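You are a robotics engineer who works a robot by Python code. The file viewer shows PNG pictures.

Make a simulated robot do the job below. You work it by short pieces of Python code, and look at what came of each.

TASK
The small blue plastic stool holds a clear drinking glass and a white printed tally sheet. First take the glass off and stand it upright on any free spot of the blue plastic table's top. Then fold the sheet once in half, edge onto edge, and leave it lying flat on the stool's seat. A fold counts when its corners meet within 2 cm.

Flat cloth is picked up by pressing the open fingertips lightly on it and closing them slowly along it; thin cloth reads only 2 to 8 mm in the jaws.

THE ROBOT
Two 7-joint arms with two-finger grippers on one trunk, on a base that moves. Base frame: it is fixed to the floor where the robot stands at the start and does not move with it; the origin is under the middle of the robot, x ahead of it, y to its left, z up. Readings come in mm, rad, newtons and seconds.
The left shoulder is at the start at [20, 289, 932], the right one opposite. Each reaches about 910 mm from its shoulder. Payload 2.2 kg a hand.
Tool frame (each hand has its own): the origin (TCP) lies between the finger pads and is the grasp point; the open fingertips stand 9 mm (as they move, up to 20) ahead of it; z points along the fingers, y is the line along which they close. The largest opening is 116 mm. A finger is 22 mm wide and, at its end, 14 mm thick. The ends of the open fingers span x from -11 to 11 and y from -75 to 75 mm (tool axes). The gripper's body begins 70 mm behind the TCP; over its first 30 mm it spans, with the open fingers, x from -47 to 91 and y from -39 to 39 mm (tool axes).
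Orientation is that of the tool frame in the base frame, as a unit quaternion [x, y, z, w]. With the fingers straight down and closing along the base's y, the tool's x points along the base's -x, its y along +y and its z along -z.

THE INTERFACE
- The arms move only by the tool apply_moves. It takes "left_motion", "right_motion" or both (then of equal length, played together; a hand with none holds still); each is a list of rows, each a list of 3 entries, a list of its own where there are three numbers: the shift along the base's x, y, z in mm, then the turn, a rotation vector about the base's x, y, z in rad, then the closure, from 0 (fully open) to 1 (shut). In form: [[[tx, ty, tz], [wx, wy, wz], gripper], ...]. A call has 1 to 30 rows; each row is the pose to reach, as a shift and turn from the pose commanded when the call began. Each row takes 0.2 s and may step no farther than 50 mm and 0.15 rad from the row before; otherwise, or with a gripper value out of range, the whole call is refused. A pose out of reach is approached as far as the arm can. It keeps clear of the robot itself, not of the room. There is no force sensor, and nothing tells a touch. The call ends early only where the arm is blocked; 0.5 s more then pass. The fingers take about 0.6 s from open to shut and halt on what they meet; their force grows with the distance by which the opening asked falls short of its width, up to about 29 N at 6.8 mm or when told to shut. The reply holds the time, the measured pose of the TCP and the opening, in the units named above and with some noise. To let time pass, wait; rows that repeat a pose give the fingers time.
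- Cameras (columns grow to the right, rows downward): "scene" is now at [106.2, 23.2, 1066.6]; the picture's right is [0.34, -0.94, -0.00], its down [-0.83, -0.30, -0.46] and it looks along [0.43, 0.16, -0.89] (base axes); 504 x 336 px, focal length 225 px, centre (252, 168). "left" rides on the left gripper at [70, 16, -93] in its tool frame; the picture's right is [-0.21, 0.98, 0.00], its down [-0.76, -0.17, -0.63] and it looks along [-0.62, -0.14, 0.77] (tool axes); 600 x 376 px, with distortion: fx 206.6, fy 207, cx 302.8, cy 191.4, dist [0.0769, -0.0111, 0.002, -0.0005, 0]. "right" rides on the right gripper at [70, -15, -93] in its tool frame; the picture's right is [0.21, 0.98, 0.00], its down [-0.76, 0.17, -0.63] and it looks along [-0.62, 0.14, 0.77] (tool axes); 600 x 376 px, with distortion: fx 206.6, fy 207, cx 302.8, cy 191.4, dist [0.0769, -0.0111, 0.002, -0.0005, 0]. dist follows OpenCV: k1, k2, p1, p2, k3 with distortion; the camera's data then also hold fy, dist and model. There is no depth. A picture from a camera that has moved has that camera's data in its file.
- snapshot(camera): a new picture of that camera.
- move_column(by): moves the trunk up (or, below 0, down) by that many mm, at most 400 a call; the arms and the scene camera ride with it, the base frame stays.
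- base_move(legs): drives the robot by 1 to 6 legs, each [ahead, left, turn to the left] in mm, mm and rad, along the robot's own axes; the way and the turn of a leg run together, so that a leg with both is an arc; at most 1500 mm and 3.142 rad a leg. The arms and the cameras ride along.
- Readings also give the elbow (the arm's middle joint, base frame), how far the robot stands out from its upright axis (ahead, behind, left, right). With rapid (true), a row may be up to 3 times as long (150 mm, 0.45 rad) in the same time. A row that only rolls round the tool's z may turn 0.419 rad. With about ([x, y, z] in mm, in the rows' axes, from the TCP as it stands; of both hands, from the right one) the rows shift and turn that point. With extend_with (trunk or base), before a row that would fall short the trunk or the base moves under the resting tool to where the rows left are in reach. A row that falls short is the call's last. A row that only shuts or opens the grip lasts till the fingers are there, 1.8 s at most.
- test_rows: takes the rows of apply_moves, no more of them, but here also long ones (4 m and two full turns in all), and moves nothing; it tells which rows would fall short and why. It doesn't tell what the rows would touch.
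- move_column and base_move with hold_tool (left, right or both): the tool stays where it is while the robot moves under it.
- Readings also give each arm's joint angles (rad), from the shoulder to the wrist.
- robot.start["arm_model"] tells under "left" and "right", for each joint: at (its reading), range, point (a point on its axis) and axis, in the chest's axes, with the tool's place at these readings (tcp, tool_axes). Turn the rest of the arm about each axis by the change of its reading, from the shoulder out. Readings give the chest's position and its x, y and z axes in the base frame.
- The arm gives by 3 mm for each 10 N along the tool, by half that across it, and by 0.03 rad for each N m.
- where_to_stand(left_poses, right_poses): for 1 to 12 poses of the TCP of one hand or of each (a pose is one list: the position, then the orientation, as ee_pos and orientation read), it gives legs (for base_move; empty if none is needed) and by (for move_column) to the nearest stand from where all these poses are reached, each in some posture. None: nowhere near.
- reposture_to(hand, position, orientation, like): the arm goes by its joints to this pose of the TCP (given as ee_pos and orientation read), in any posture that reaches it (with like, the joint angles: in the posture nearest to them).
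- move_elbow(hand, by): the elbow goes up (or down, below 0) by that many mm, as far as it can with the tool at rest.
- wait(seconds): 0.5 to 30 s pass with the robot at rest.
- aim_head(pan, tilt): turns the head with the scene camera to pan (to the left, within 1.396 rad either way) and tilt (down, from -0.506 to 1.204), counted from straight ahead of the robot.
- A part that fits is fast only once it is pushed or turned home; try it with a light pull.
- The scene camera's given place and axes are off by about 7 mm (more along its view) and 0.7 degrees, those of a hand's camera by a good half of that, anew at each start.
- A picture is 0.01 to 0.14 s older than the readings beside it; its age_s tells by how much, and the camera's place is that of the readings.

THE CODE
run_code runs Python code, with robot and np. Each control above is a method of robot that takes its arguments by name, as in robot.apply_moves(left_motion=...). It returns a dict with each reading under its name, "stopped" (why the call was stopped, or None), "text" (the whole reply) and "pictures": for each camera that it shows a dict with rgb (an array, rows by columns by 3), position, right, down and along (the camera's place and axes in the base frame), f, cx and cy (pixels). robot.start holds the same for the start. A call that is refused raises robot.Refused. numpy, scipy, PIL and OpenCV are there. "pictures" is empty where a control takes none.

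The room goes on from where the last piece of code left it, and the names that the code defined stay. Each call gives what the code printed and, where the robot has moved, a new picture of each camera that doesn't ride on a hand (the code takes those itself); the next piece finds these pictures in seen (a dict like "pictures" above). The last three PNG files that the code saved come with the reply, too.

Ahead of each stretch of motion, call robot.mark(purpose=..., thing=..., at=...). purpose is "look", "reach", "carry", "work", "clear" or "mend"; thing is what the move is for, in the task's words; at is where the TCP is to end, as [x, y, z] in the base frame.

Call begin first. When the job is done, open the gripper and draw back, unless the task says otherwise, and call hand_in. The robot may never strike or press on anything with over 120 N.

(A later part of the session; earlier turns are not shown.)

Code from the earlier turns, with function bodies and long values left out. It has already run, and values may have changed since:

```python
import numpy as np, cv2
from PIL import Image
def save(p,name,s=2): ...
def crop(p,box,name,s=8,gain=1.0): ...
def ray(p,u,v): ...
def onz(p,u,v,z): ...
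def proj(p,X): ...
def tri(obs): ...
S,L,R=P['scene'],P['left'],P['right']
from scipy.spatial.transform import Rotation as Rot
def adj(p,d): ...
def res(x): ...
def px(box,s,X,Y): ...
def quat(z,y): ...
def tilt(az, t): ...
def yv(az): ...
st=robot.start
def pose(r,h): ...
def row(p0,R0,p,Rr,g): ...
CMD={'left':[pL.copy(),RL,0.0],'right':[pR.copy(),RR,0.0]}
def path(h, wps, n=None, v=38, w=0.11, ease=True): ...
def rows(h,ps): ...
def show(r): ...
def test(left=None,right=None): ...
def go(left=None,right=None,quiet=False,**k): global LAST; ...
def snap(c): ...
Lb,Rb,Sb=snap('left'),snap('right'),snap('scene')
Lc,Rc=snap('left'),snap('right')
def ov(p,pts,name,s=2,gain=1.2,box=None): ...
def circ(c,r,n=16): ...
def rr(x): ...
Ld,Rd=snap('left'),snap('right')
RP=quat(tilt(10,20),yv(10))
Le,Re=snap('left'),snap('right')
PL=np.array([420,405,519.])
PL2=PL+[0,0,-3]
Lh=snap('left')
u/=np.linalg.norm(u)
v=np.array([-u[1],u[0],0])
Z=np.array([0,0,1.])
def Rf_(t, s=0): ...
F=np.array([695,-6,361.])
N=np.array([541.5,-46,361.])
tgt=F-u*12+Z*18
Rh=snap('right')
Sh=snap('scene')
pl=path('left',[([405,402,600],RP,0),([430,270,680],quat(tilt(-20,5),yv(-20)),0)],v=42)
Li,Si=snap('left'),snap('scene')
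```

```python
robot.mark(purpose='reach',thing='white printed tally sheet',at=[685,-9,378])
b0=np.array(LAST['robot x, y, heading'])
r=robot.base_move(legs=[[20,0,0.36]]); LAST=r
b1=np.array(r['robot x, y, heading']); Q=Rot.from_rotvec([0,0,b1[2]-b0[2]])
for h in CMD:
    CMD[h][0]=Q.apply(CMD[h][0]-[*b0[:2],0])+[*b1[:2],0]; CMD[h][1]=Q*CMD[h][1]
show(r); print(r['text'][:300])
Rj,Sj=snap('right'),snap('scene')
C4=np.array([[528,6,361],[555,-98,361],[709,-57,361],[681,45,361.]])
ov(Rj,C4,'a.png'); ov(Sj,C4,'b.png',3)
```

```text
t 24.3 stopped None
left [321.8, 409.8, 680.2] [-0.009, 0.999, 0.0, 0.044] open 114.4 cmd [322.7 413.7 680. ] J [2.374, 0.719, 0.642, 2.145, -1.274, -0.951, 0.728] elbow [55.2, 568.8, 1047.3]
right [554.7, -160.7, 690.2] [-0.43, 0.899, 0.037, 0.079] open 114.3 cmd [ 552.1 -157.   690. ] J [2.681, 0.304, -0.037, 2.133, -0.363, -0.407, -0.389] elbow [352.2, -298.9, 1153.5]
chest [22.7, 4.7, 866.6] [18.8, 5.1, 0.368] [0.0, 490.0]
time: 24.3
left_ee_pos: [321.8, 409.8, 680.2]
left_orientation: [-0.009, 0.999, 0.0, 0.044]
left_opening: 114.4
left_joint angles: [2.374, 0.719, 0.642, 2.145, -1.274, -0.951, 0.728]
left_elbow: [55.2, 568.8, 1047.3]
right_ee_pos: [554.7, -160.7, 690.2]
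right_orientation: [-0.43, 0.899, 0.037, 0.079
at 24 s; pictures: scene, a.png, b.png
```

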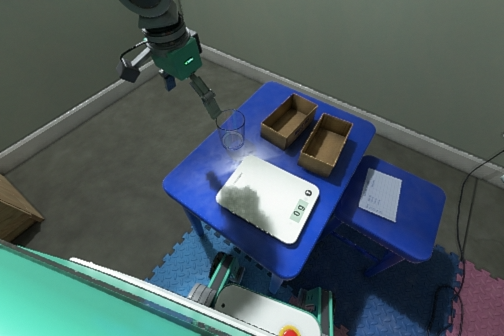

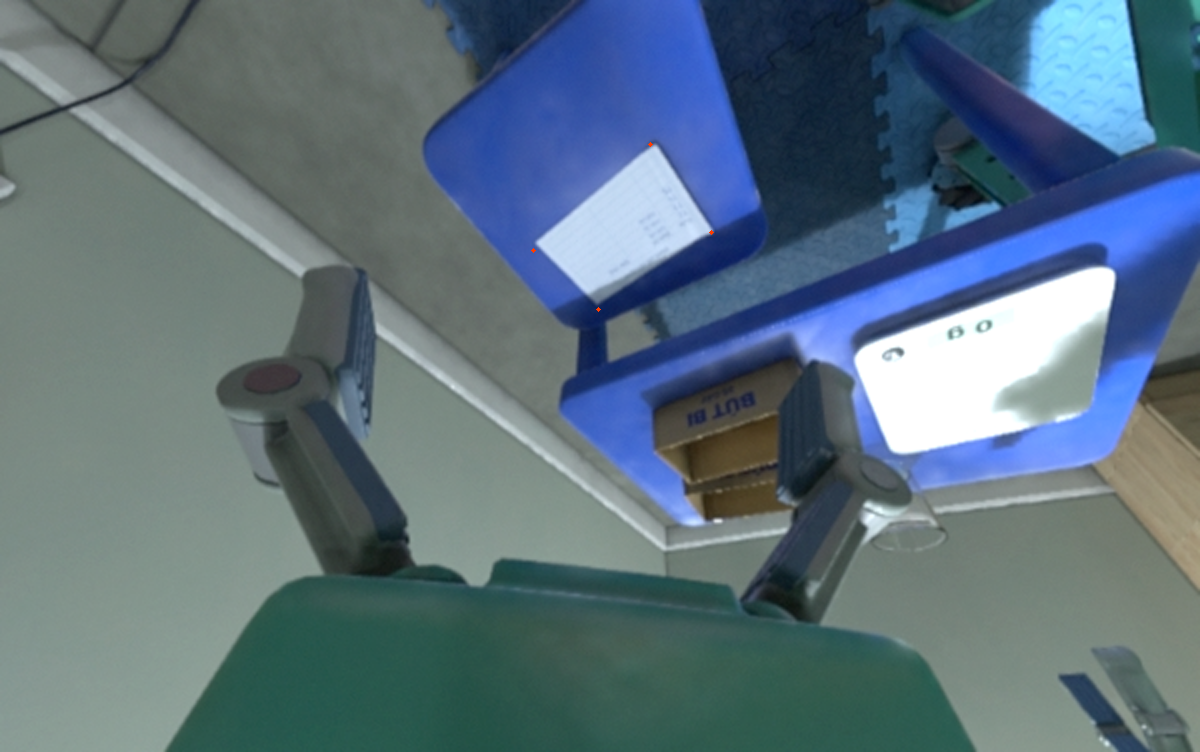

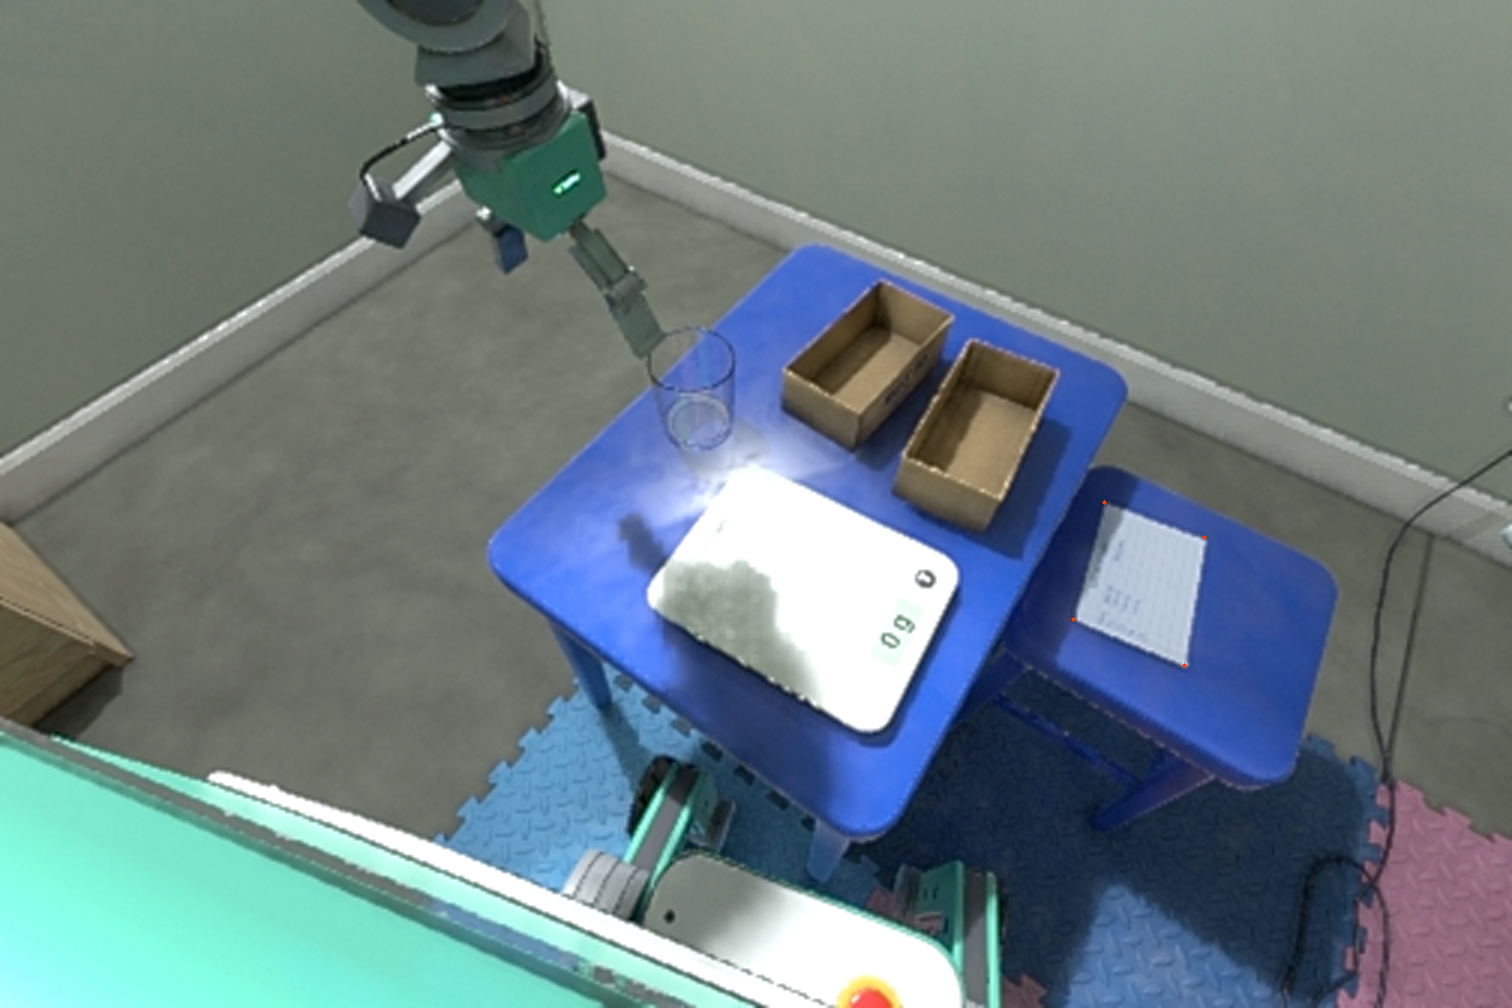

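```python
for h in CMD:
    p_,R_=pose(LAST,h); CMD[h][0]=p_; CMD[h][1]=R_
PIN=F-u*21
robot.mark(purpose='reach',thing='white printed tally sheet',at=(PIN+Z*18).tolist())
pr=path('right',[([635,-70,570],Rot.from_rotvec([0,0,-0.25])*Rf_(2),0.45),(PIN+Z*105,Rf_(0),0.72)],v=42)
print(len(pr),test(right=pr+[(PIN+Z*12,Rf_(0),0.72)]))
r=go(right=pr)
Rk,Sk=snap('right'),snap('scene')
ov(Rk,C4,'a.png'); ov(Sk,C4,'b.png',3)
```

```text
12 every row is in reach
t 27.8 stopped None
left [322.0, 410.1, 680.0] [-0.009, 0.999, 0.0, 0.044] open 114.4 cmd [321.8 409.8 680.2] J [2.375, 0.721, 0.642, 2.147, -1.274, -0.953, 0.73] elbow [55.2, 568.8, 1047.3]
right [674.3, -12.0, 466.3] [0.793, -0.61, 0.001, 0.002] open 30.9 cmd [674.7 -11.4 466. ] J [1.789, 0.141, 0.349, 1.194, -0.604, -0.7, -1.037] elbow [491.0, -167.2, 905.3]
chest [24.1, 6.7, 865.2] [18.7, 5.2, 0.366] [0.0, 490.0]
at 28 s; pictures: scene, a.png, b.png
```

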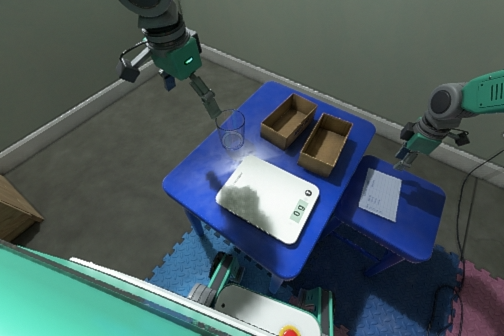

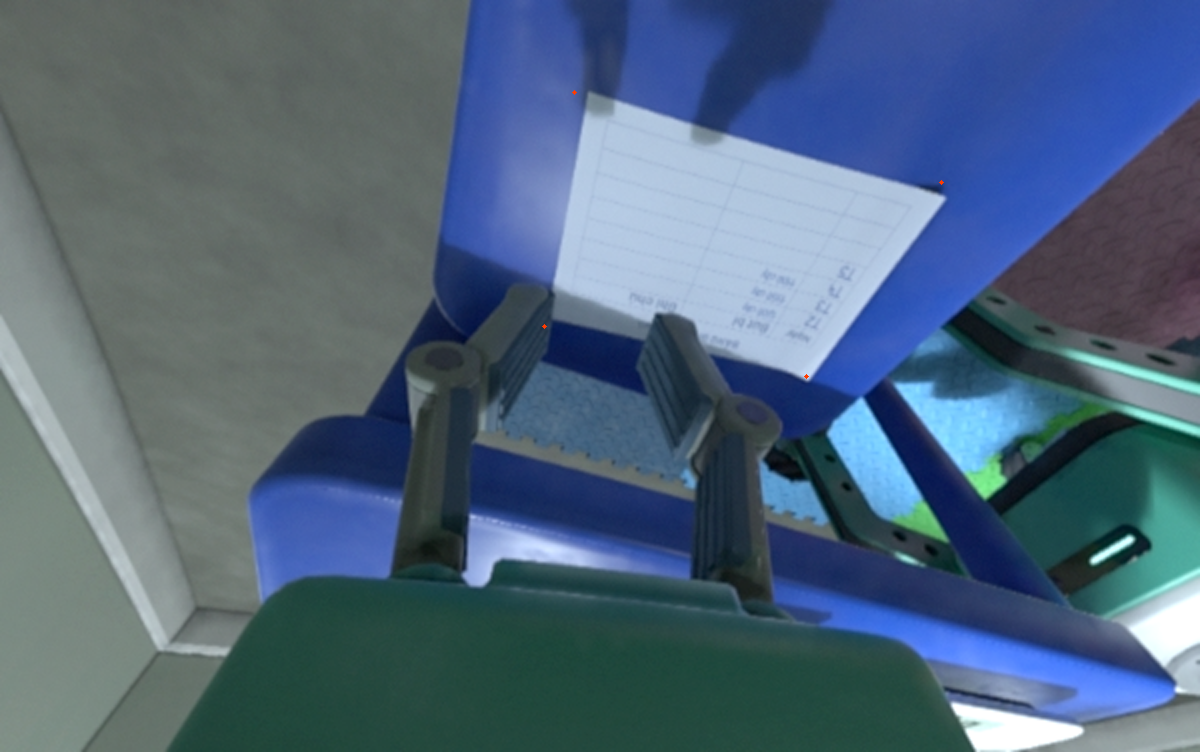

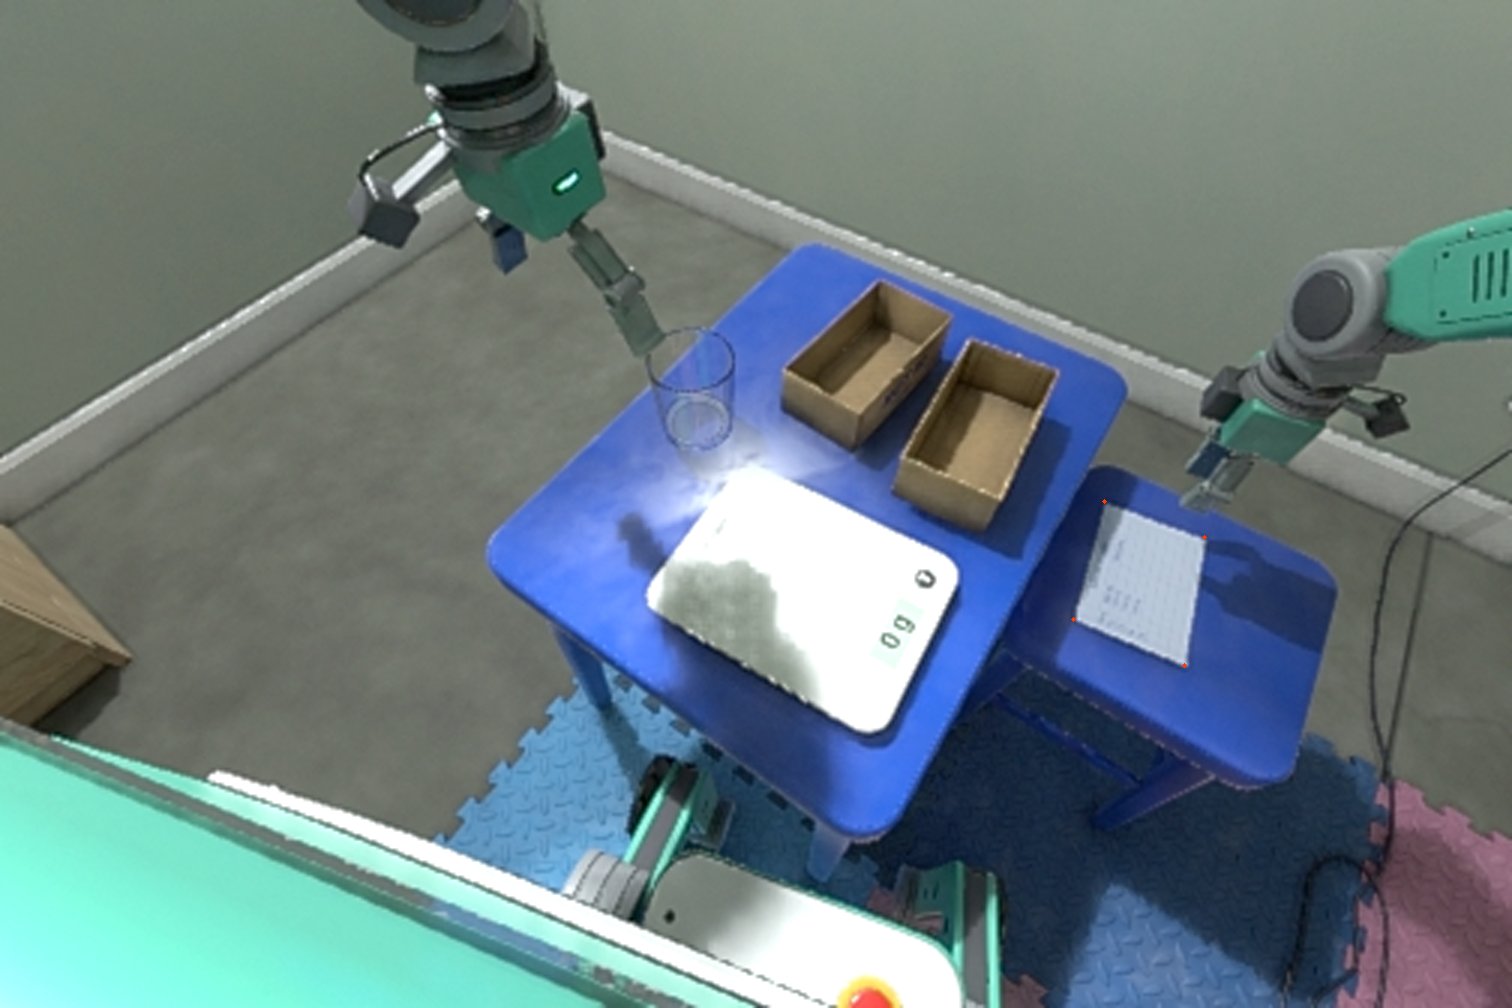

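```python
crop(Rk,(400,60,500,130),'a.png',12,1.2)
crop(Rk,(195,120,405,300),'b.png',6,1.5)
crop(Rk,(260,30,490,200),'c.png',6,1.1)
```

```text
at 28 s; pictures: a.png, b.png, c.png
```

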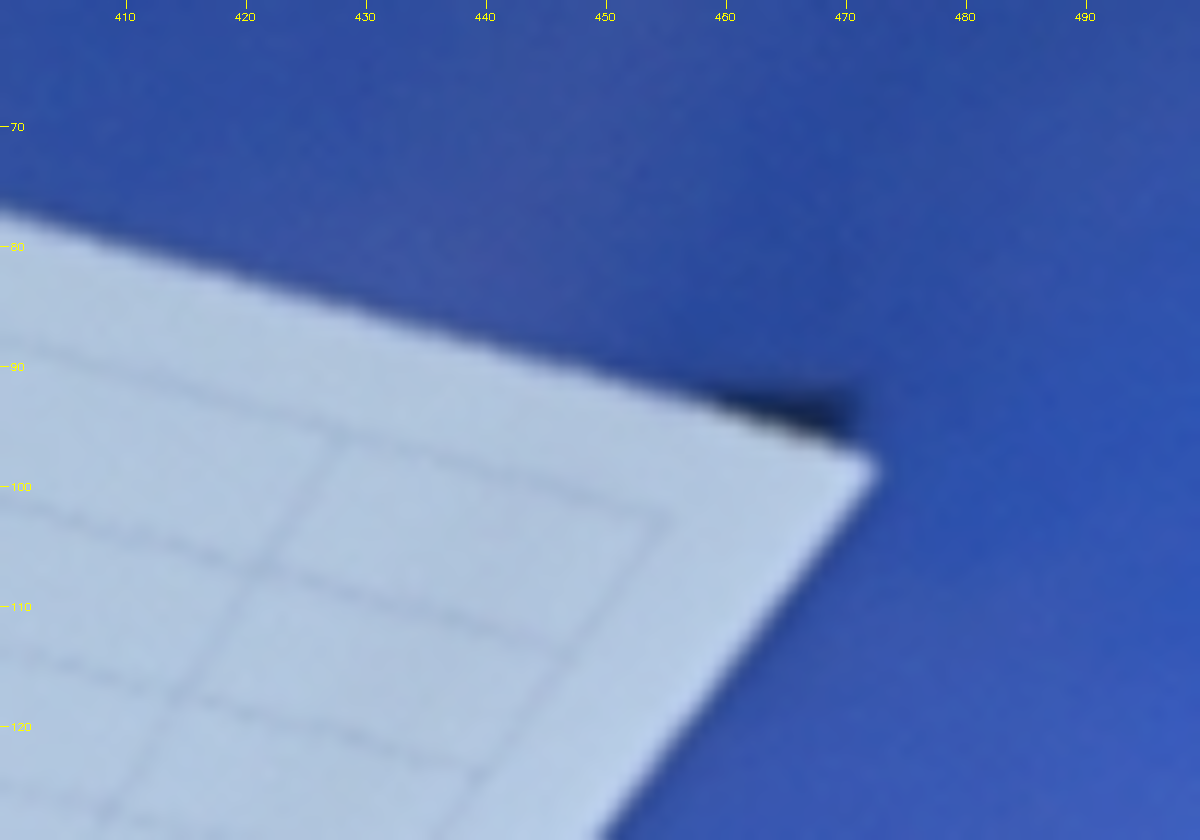

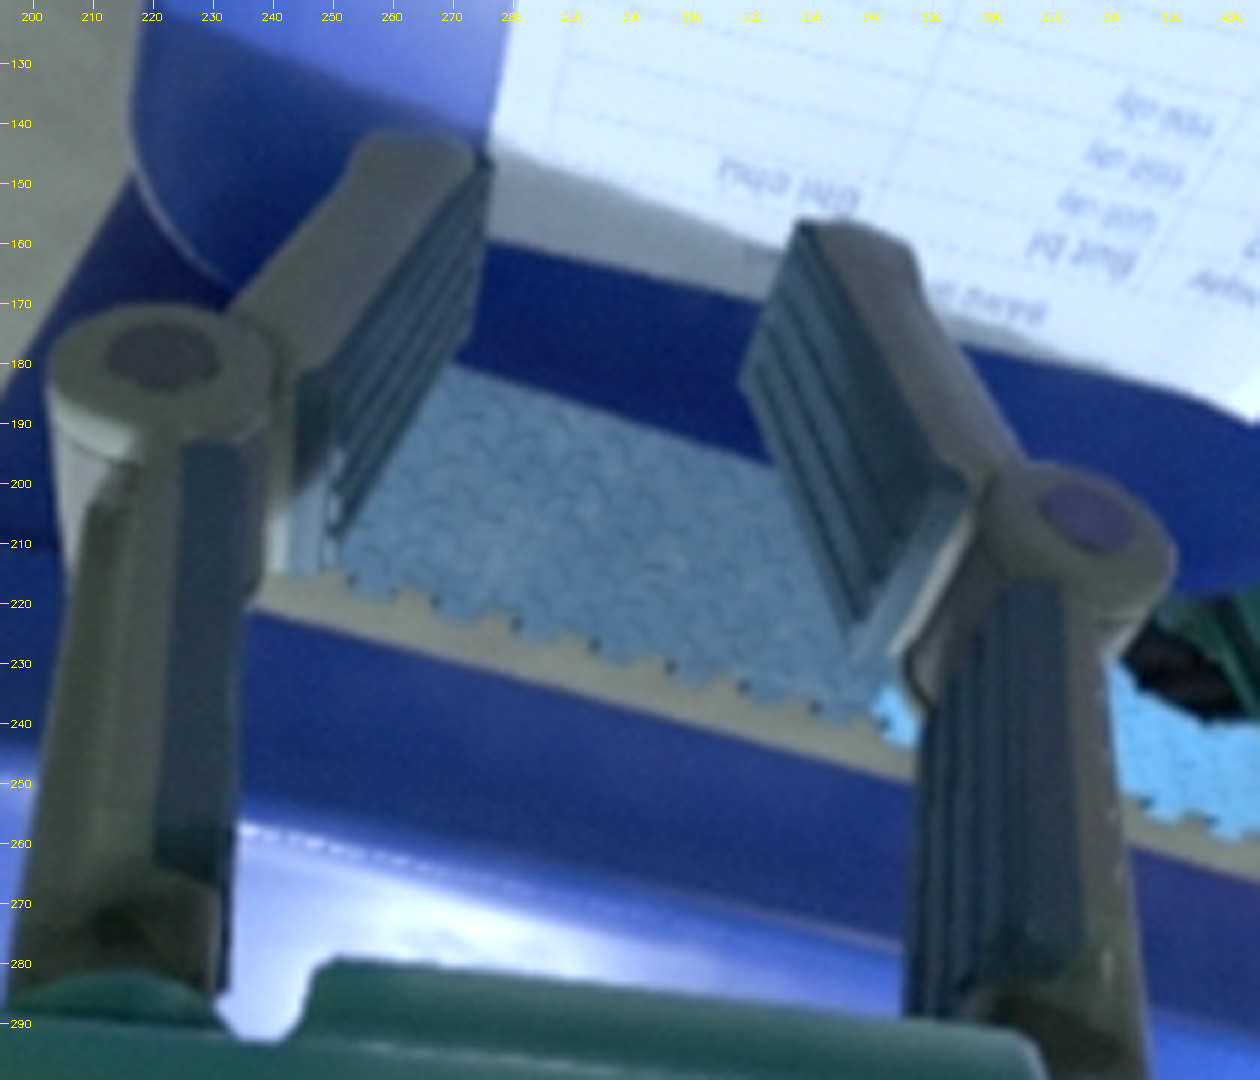

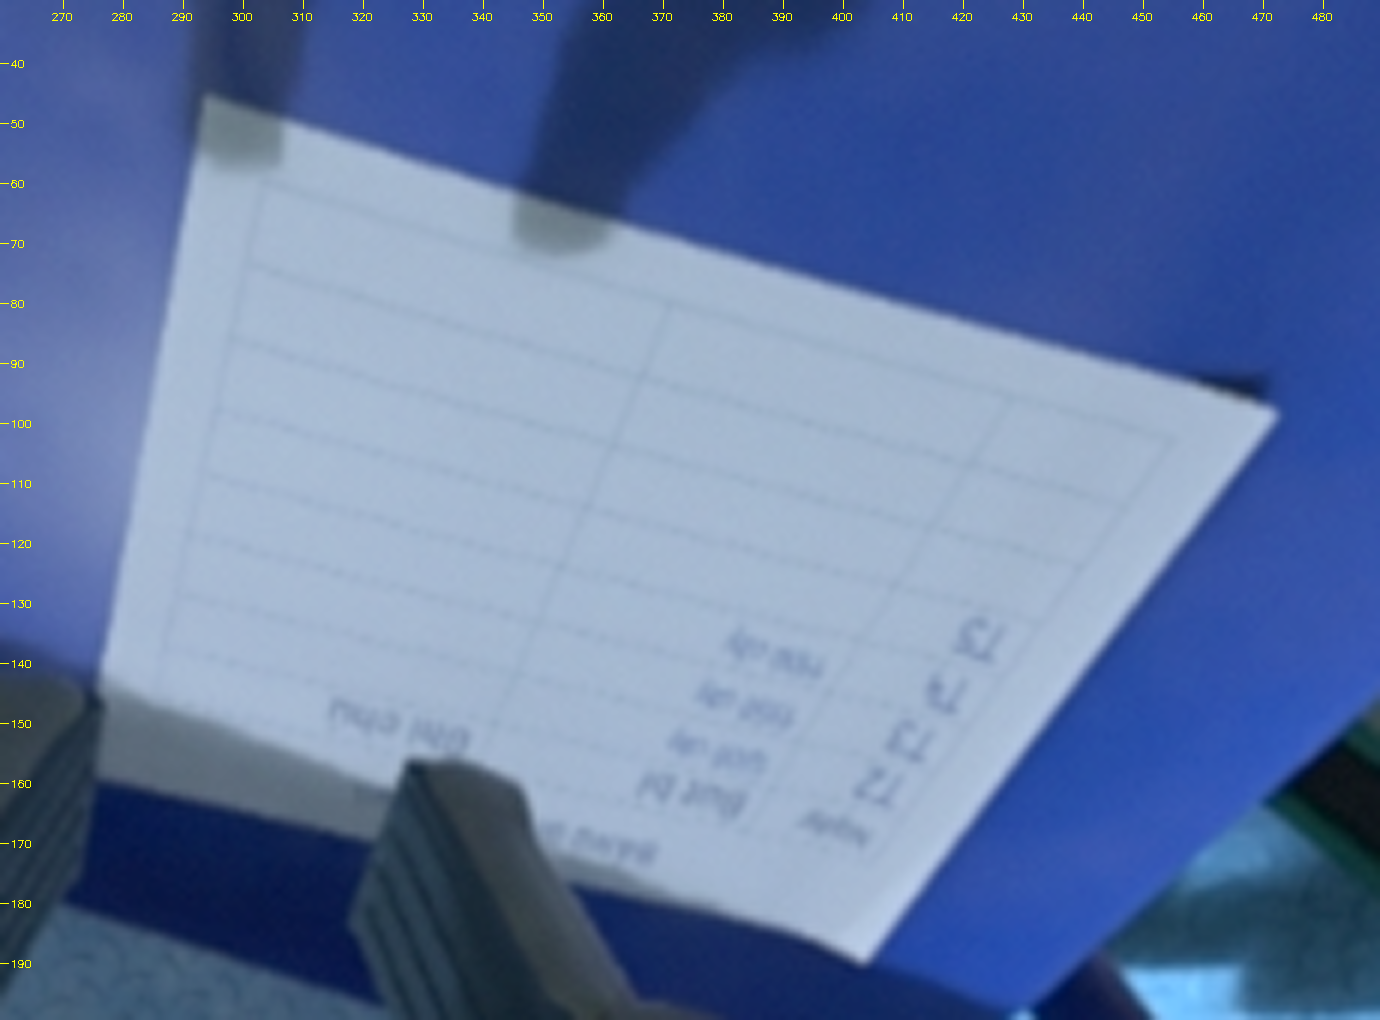

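```python
O=np.array([618,-26,0.])
def rect(p,z=361,s=4,ur=(-110,110),vr=(-75,75),lo=None,hi=None):
    U,V=np.meshgrid(np.arange(ur[0],ur[1],1/s),np.arange(vr[1],vr[0],-1/s))
    X=O+U[...,None]*u+V[...,None]*v+Z*z
    m=proj(p,X.reshape(-1,3)).T.reshape(*U.shape,2).astype(np.float32)
    im=cv2.remap(np.asarray(p['rgb']).astype(np.uint8),m[...,0],m[...,1],cv2.INTER_CUBIC)
    if lo is not None: im=np.clip((im.astype(float)-lo)*255/(hi-lo),0,255).astype(np.uint8)
    for a in range(-200,201,20):
        X_=int((a-ur[0])*s); cv2.line(im,(X_,0),(X_,8),(255,255,0),1); cv2.putText(im,str(a),(X_-10,20),0,0.35,(255,255,0),1)
        Y_=int((vr[1]-a)*s); cv2.line(im,(0,Y_),(8,Y_),(255,255,0),1); cv2.putText(im,str(a),(10,Y_+4),0,0.35,(255,255,0),1)
    return im
Image.fromarray(np.vstack([np.hstack([rect(Rk),rect(Rj)]),np.hstack([rect(Lc),rect(Le)])])).save('a.png')
g=np.asarray(Ld['rgb']).astype(float).mean(2)[0:160,330:600]; g=cv2.GaussianBlur(g,(0,0),1.0); m=np.median(g[40:80,100:160])
Image.fromarray(cv2.resize(np.clip((g-m)*9+128,0,255).astype(np.uint8),None,fx=4,fy=4,interpolation=cv2.INTER_CUBIC)).save('b.png')
g=np.asarray(Rk['rgb']).astype(float).mean(2)[30:200,260:490]; g=cv2.GaussianBlur(g,(0,0),1.0); m=np.median(g[60:100,60:140])
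Image.fromarray(cv2.resize(np.clip((g-m)*9+128,0,255).astype(np.uint8),None,fx=4,fy=4,interpolation=cv2.INTER_CUBIC)).save('c.png')
```

```text
at 28 s; pictures: a.png, b.png, c.png
```

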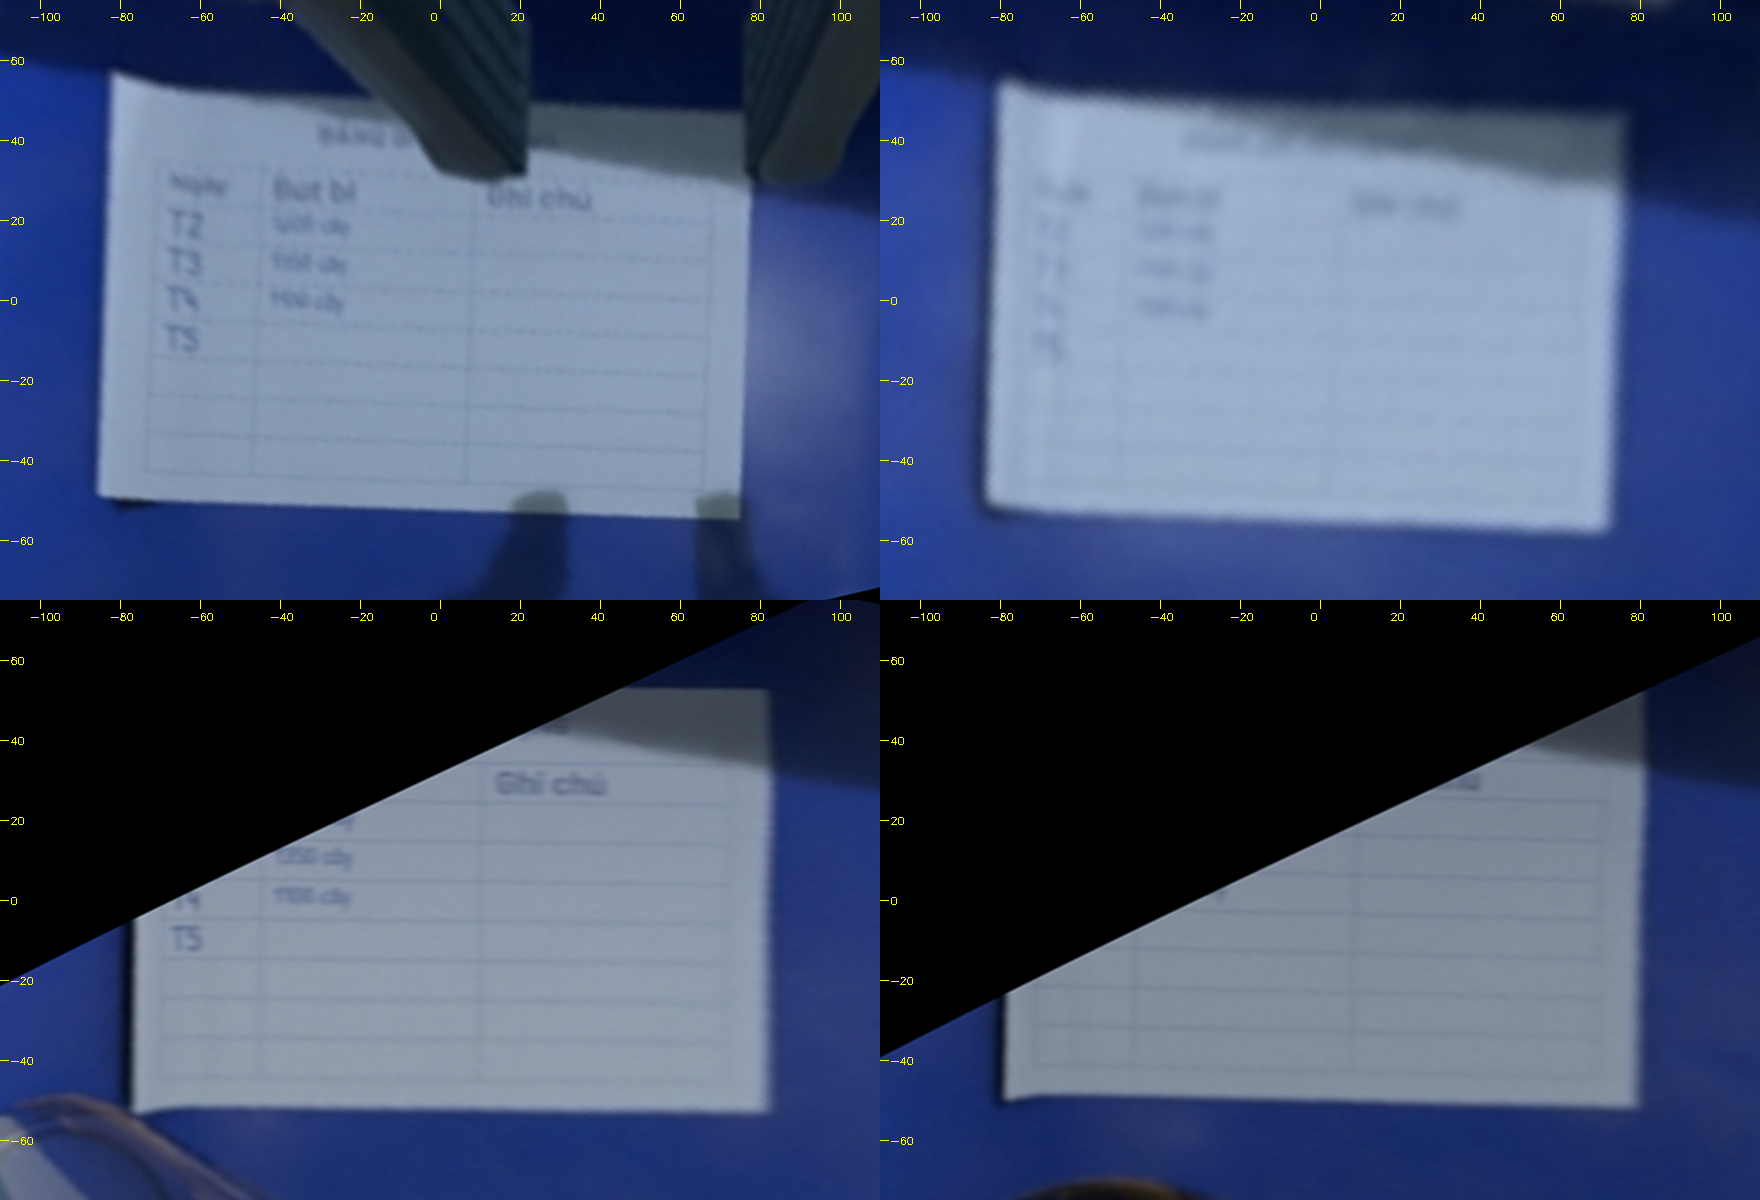

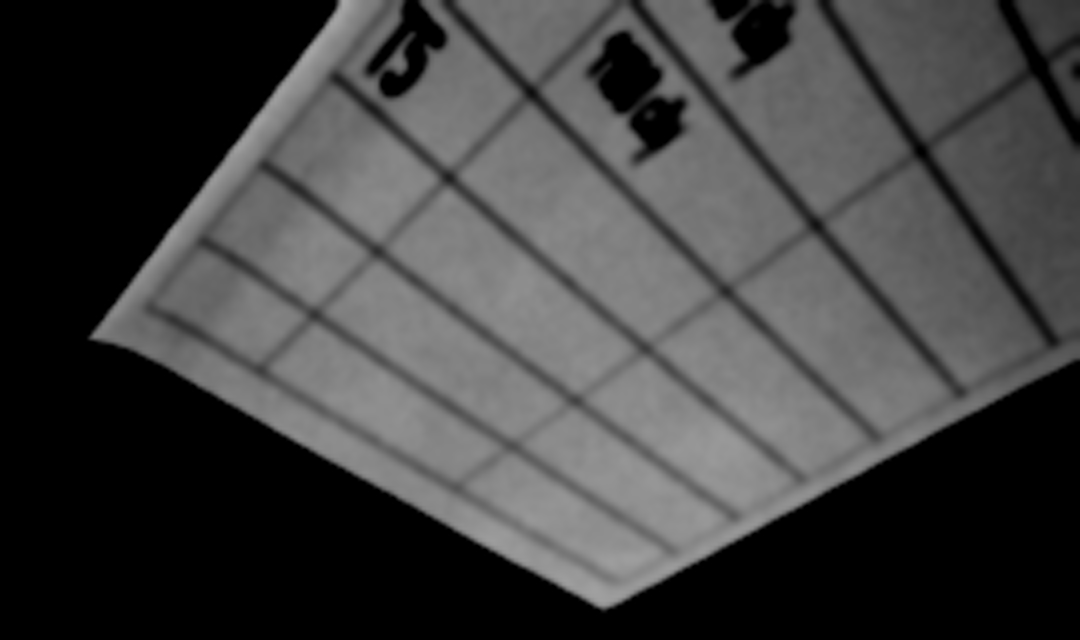

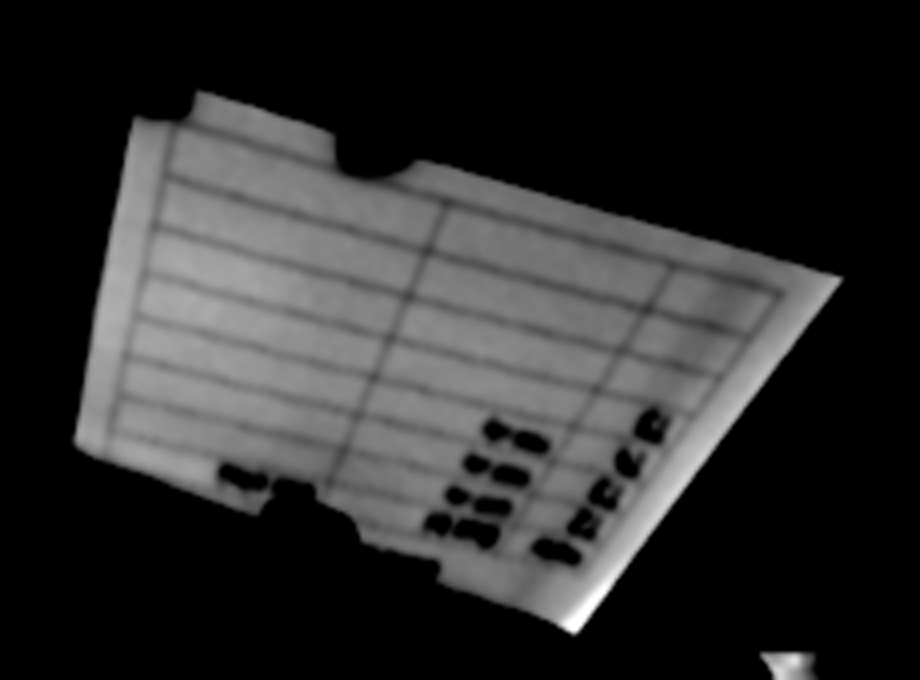

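```python
def tool_pt(p,r,h,uv,xp):
    p0,R0=pose(r,h); o,d=ray(p,*uv); o=R0.inv().apply(o-p0); d=R0.inv().apply(d); return (o+d*(xp-o[0])/d[0]).round(1)
for n,uv,xp in [('far tip near',(276.5,145.5),11),('far tip far',(273,175.5),-11),('far pad top',(250,180),11),('far outer',(255,141.5),11),('near tip near',(327.5,156),11),('near tip far',(317.5,183),-11),('near pad top',(351,196),11),('near outer',(346,160),11),('kn far',(221.5,178.7),14),('kn near',(375.7,205.5),14)]:
    print(n,tool_pt(Rk,LAST,'right',uv,xp))
for n,uv in [('open L',(178,134)),('open R',(410.5,180.5))]: print(n,tool_pt(R,st,'right',uv,11))
crop(Rj,(255,60,370,165),'a.png',10,1.1)
crop(Rb,(260,70,420,220),'b.png',7,1.3)
crop(Rh,(300,150,400,220),'c.png',10,1.1)
```

```text
far tip near [ 11.  -16.9  22.8]
far tip far [-11.  -16.3  22.2]
far pad top [ 11.  -25.5 -15.2]
far outer [ 11.  -29.7  22.4]
near tip near [11.  15.3 22.3]
near tip far [-11.   14.7  22.6]
near pad top [ 11.   23.9 -14.2]
near outer [11.  27.4 21.7]
kn far [ 14.  -36.  -21.4]
kn near [ 14.   33.2 -22. ]
open L [ 11.  -69.9  10.5]
open R [11.  63.4  9.1]
at 28 s; pictures: a.png, b.png, c.png
```

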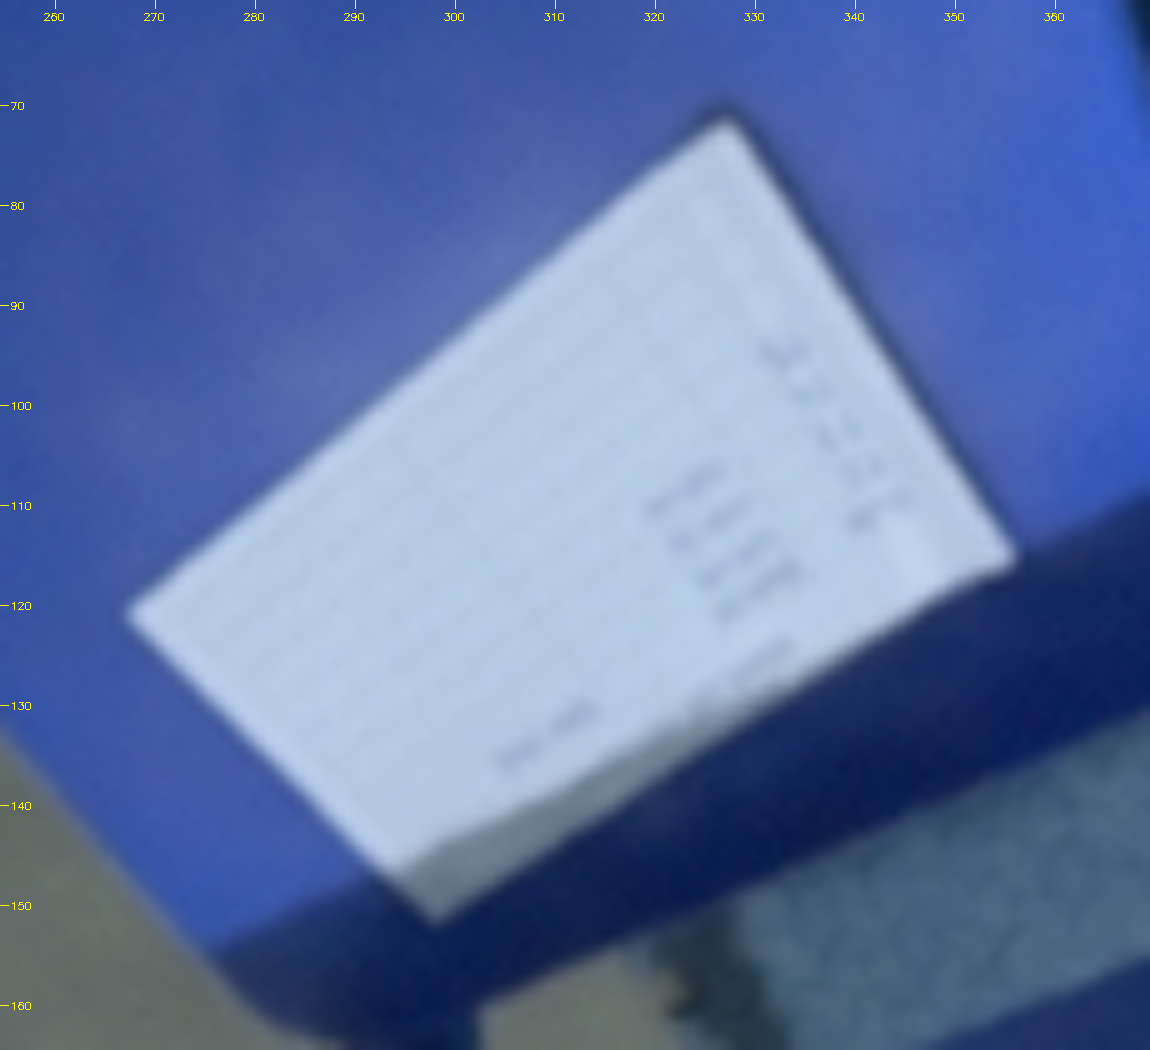

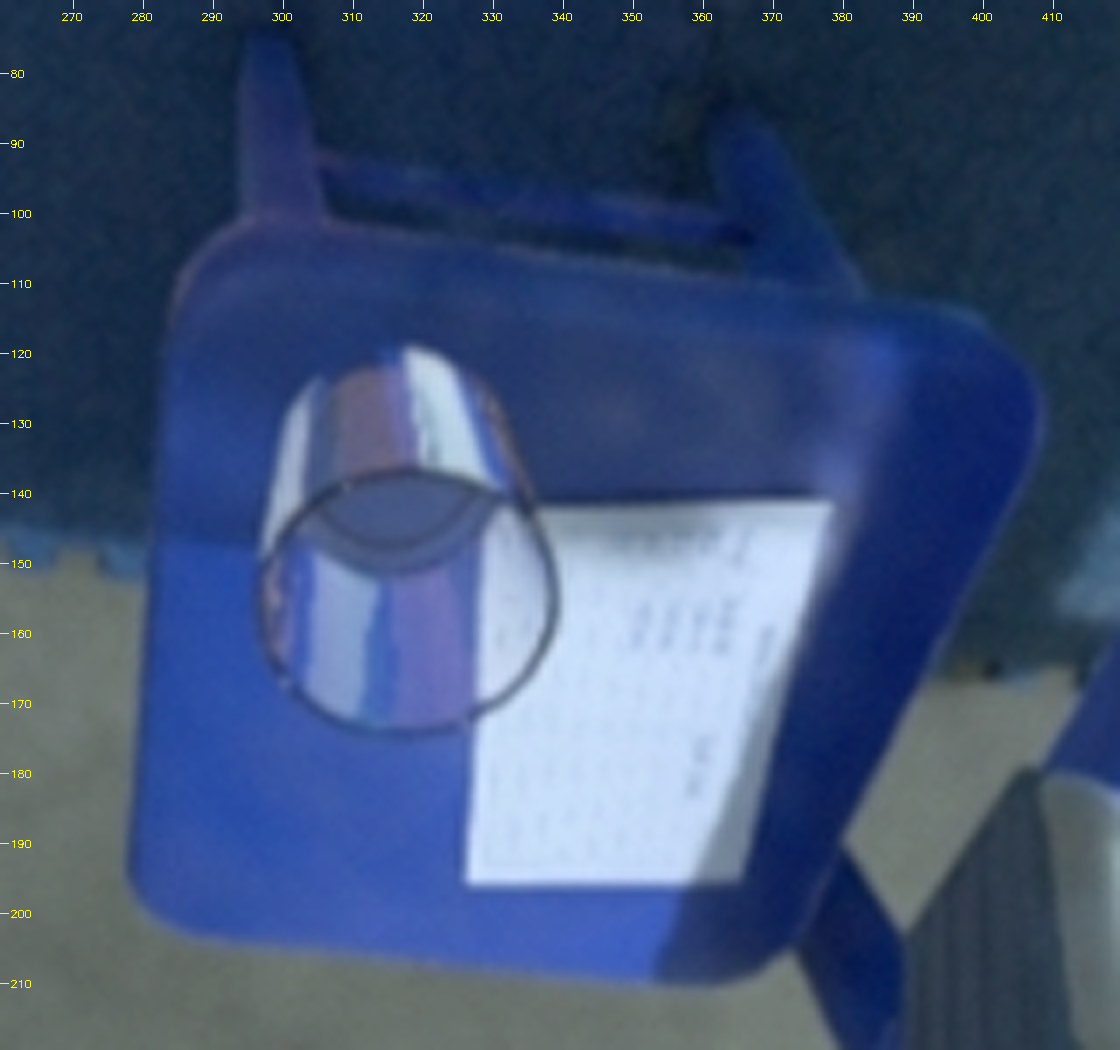

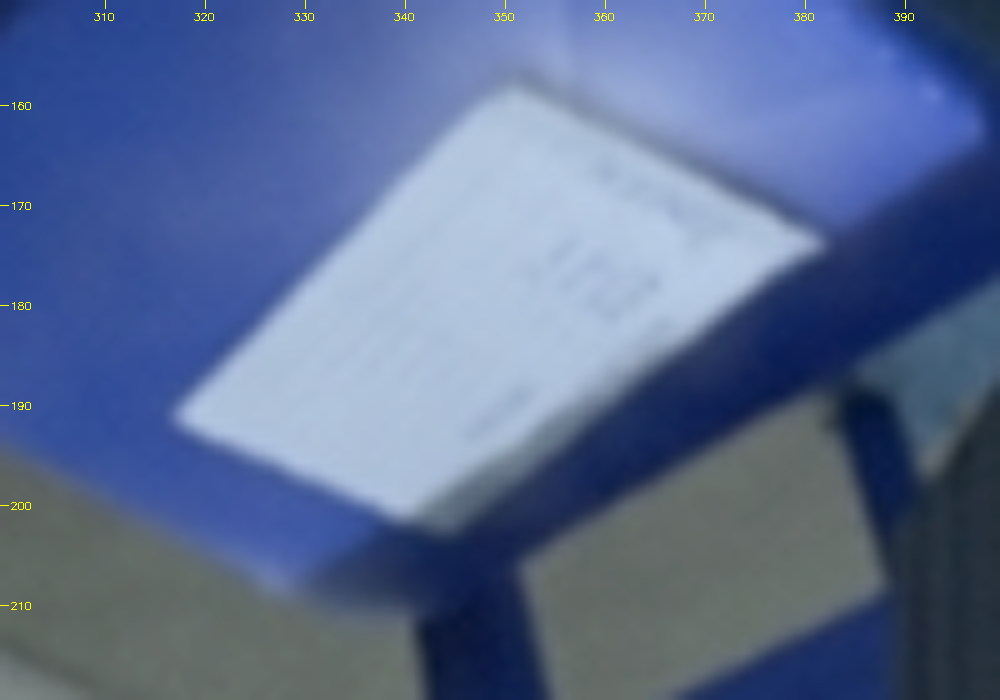

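```python
u0,v0=u.copy(),v.copy()
a=np.arctan2(u0[1],u0[0])-np.radians(1.5); u=np.array([np.cos(a),np.sin(a),0]); v=np.array([-u[1],u[0],0])
def W(a,b,z): return O+u*a+v*b+Z*z
def UV(X): X=np.asarray(X)-O; return np.array([X@u,X@v,X[2]]).round(1)
robot.mark(purpose='reach',thing='white printed tally sheet',at=W(-76,0,380).tolist())
pr=path('right',[(W(-45,0,430),Rf_(0),0.72),(W(-76,0,404),Rf_(0),0.72)],v=36)
r=go(right=pr); rl=r
Rl=snap('right'); print(UV(r['right_ee_pos']))
ov(Rl,C4,'a.png'); crop(Rl,(200,20,420,220),'b.png',6,1.2); Image.fromarray(rect(Rl,s=6,ur=(-130,100))).save('c.png')
```

```text
t 29.3 stopped None
left [321.9, 410.1, 680.0] [-0.009, 0.999, 0.0, 0.044] open 114.4 cmd [321.8 409.8 680.2] J [2.375, 0.719, 0.642, 2.145, -1.274, -0.953, 0.73] elbow [55.2, 568.8, 1047.3]
right [544.1, -43.9, 403.0] [0.783, -0.622, 0.001, 0.0] open 30.9 cmd [544.  -43.4 404. ] J [1.843, -0.01, 0.145, 1.658, -0.648, -0.23, -0.749] elbow [473.0, -122.6, 924.9]
chest [23.7, 6.8, 865.2] [18.7, 5.2, 0.366] [0.0, 490.0]
[-76.   -0.5 403. ]
at 29 s; pictures: scene, a.png, b.png, c.png
```

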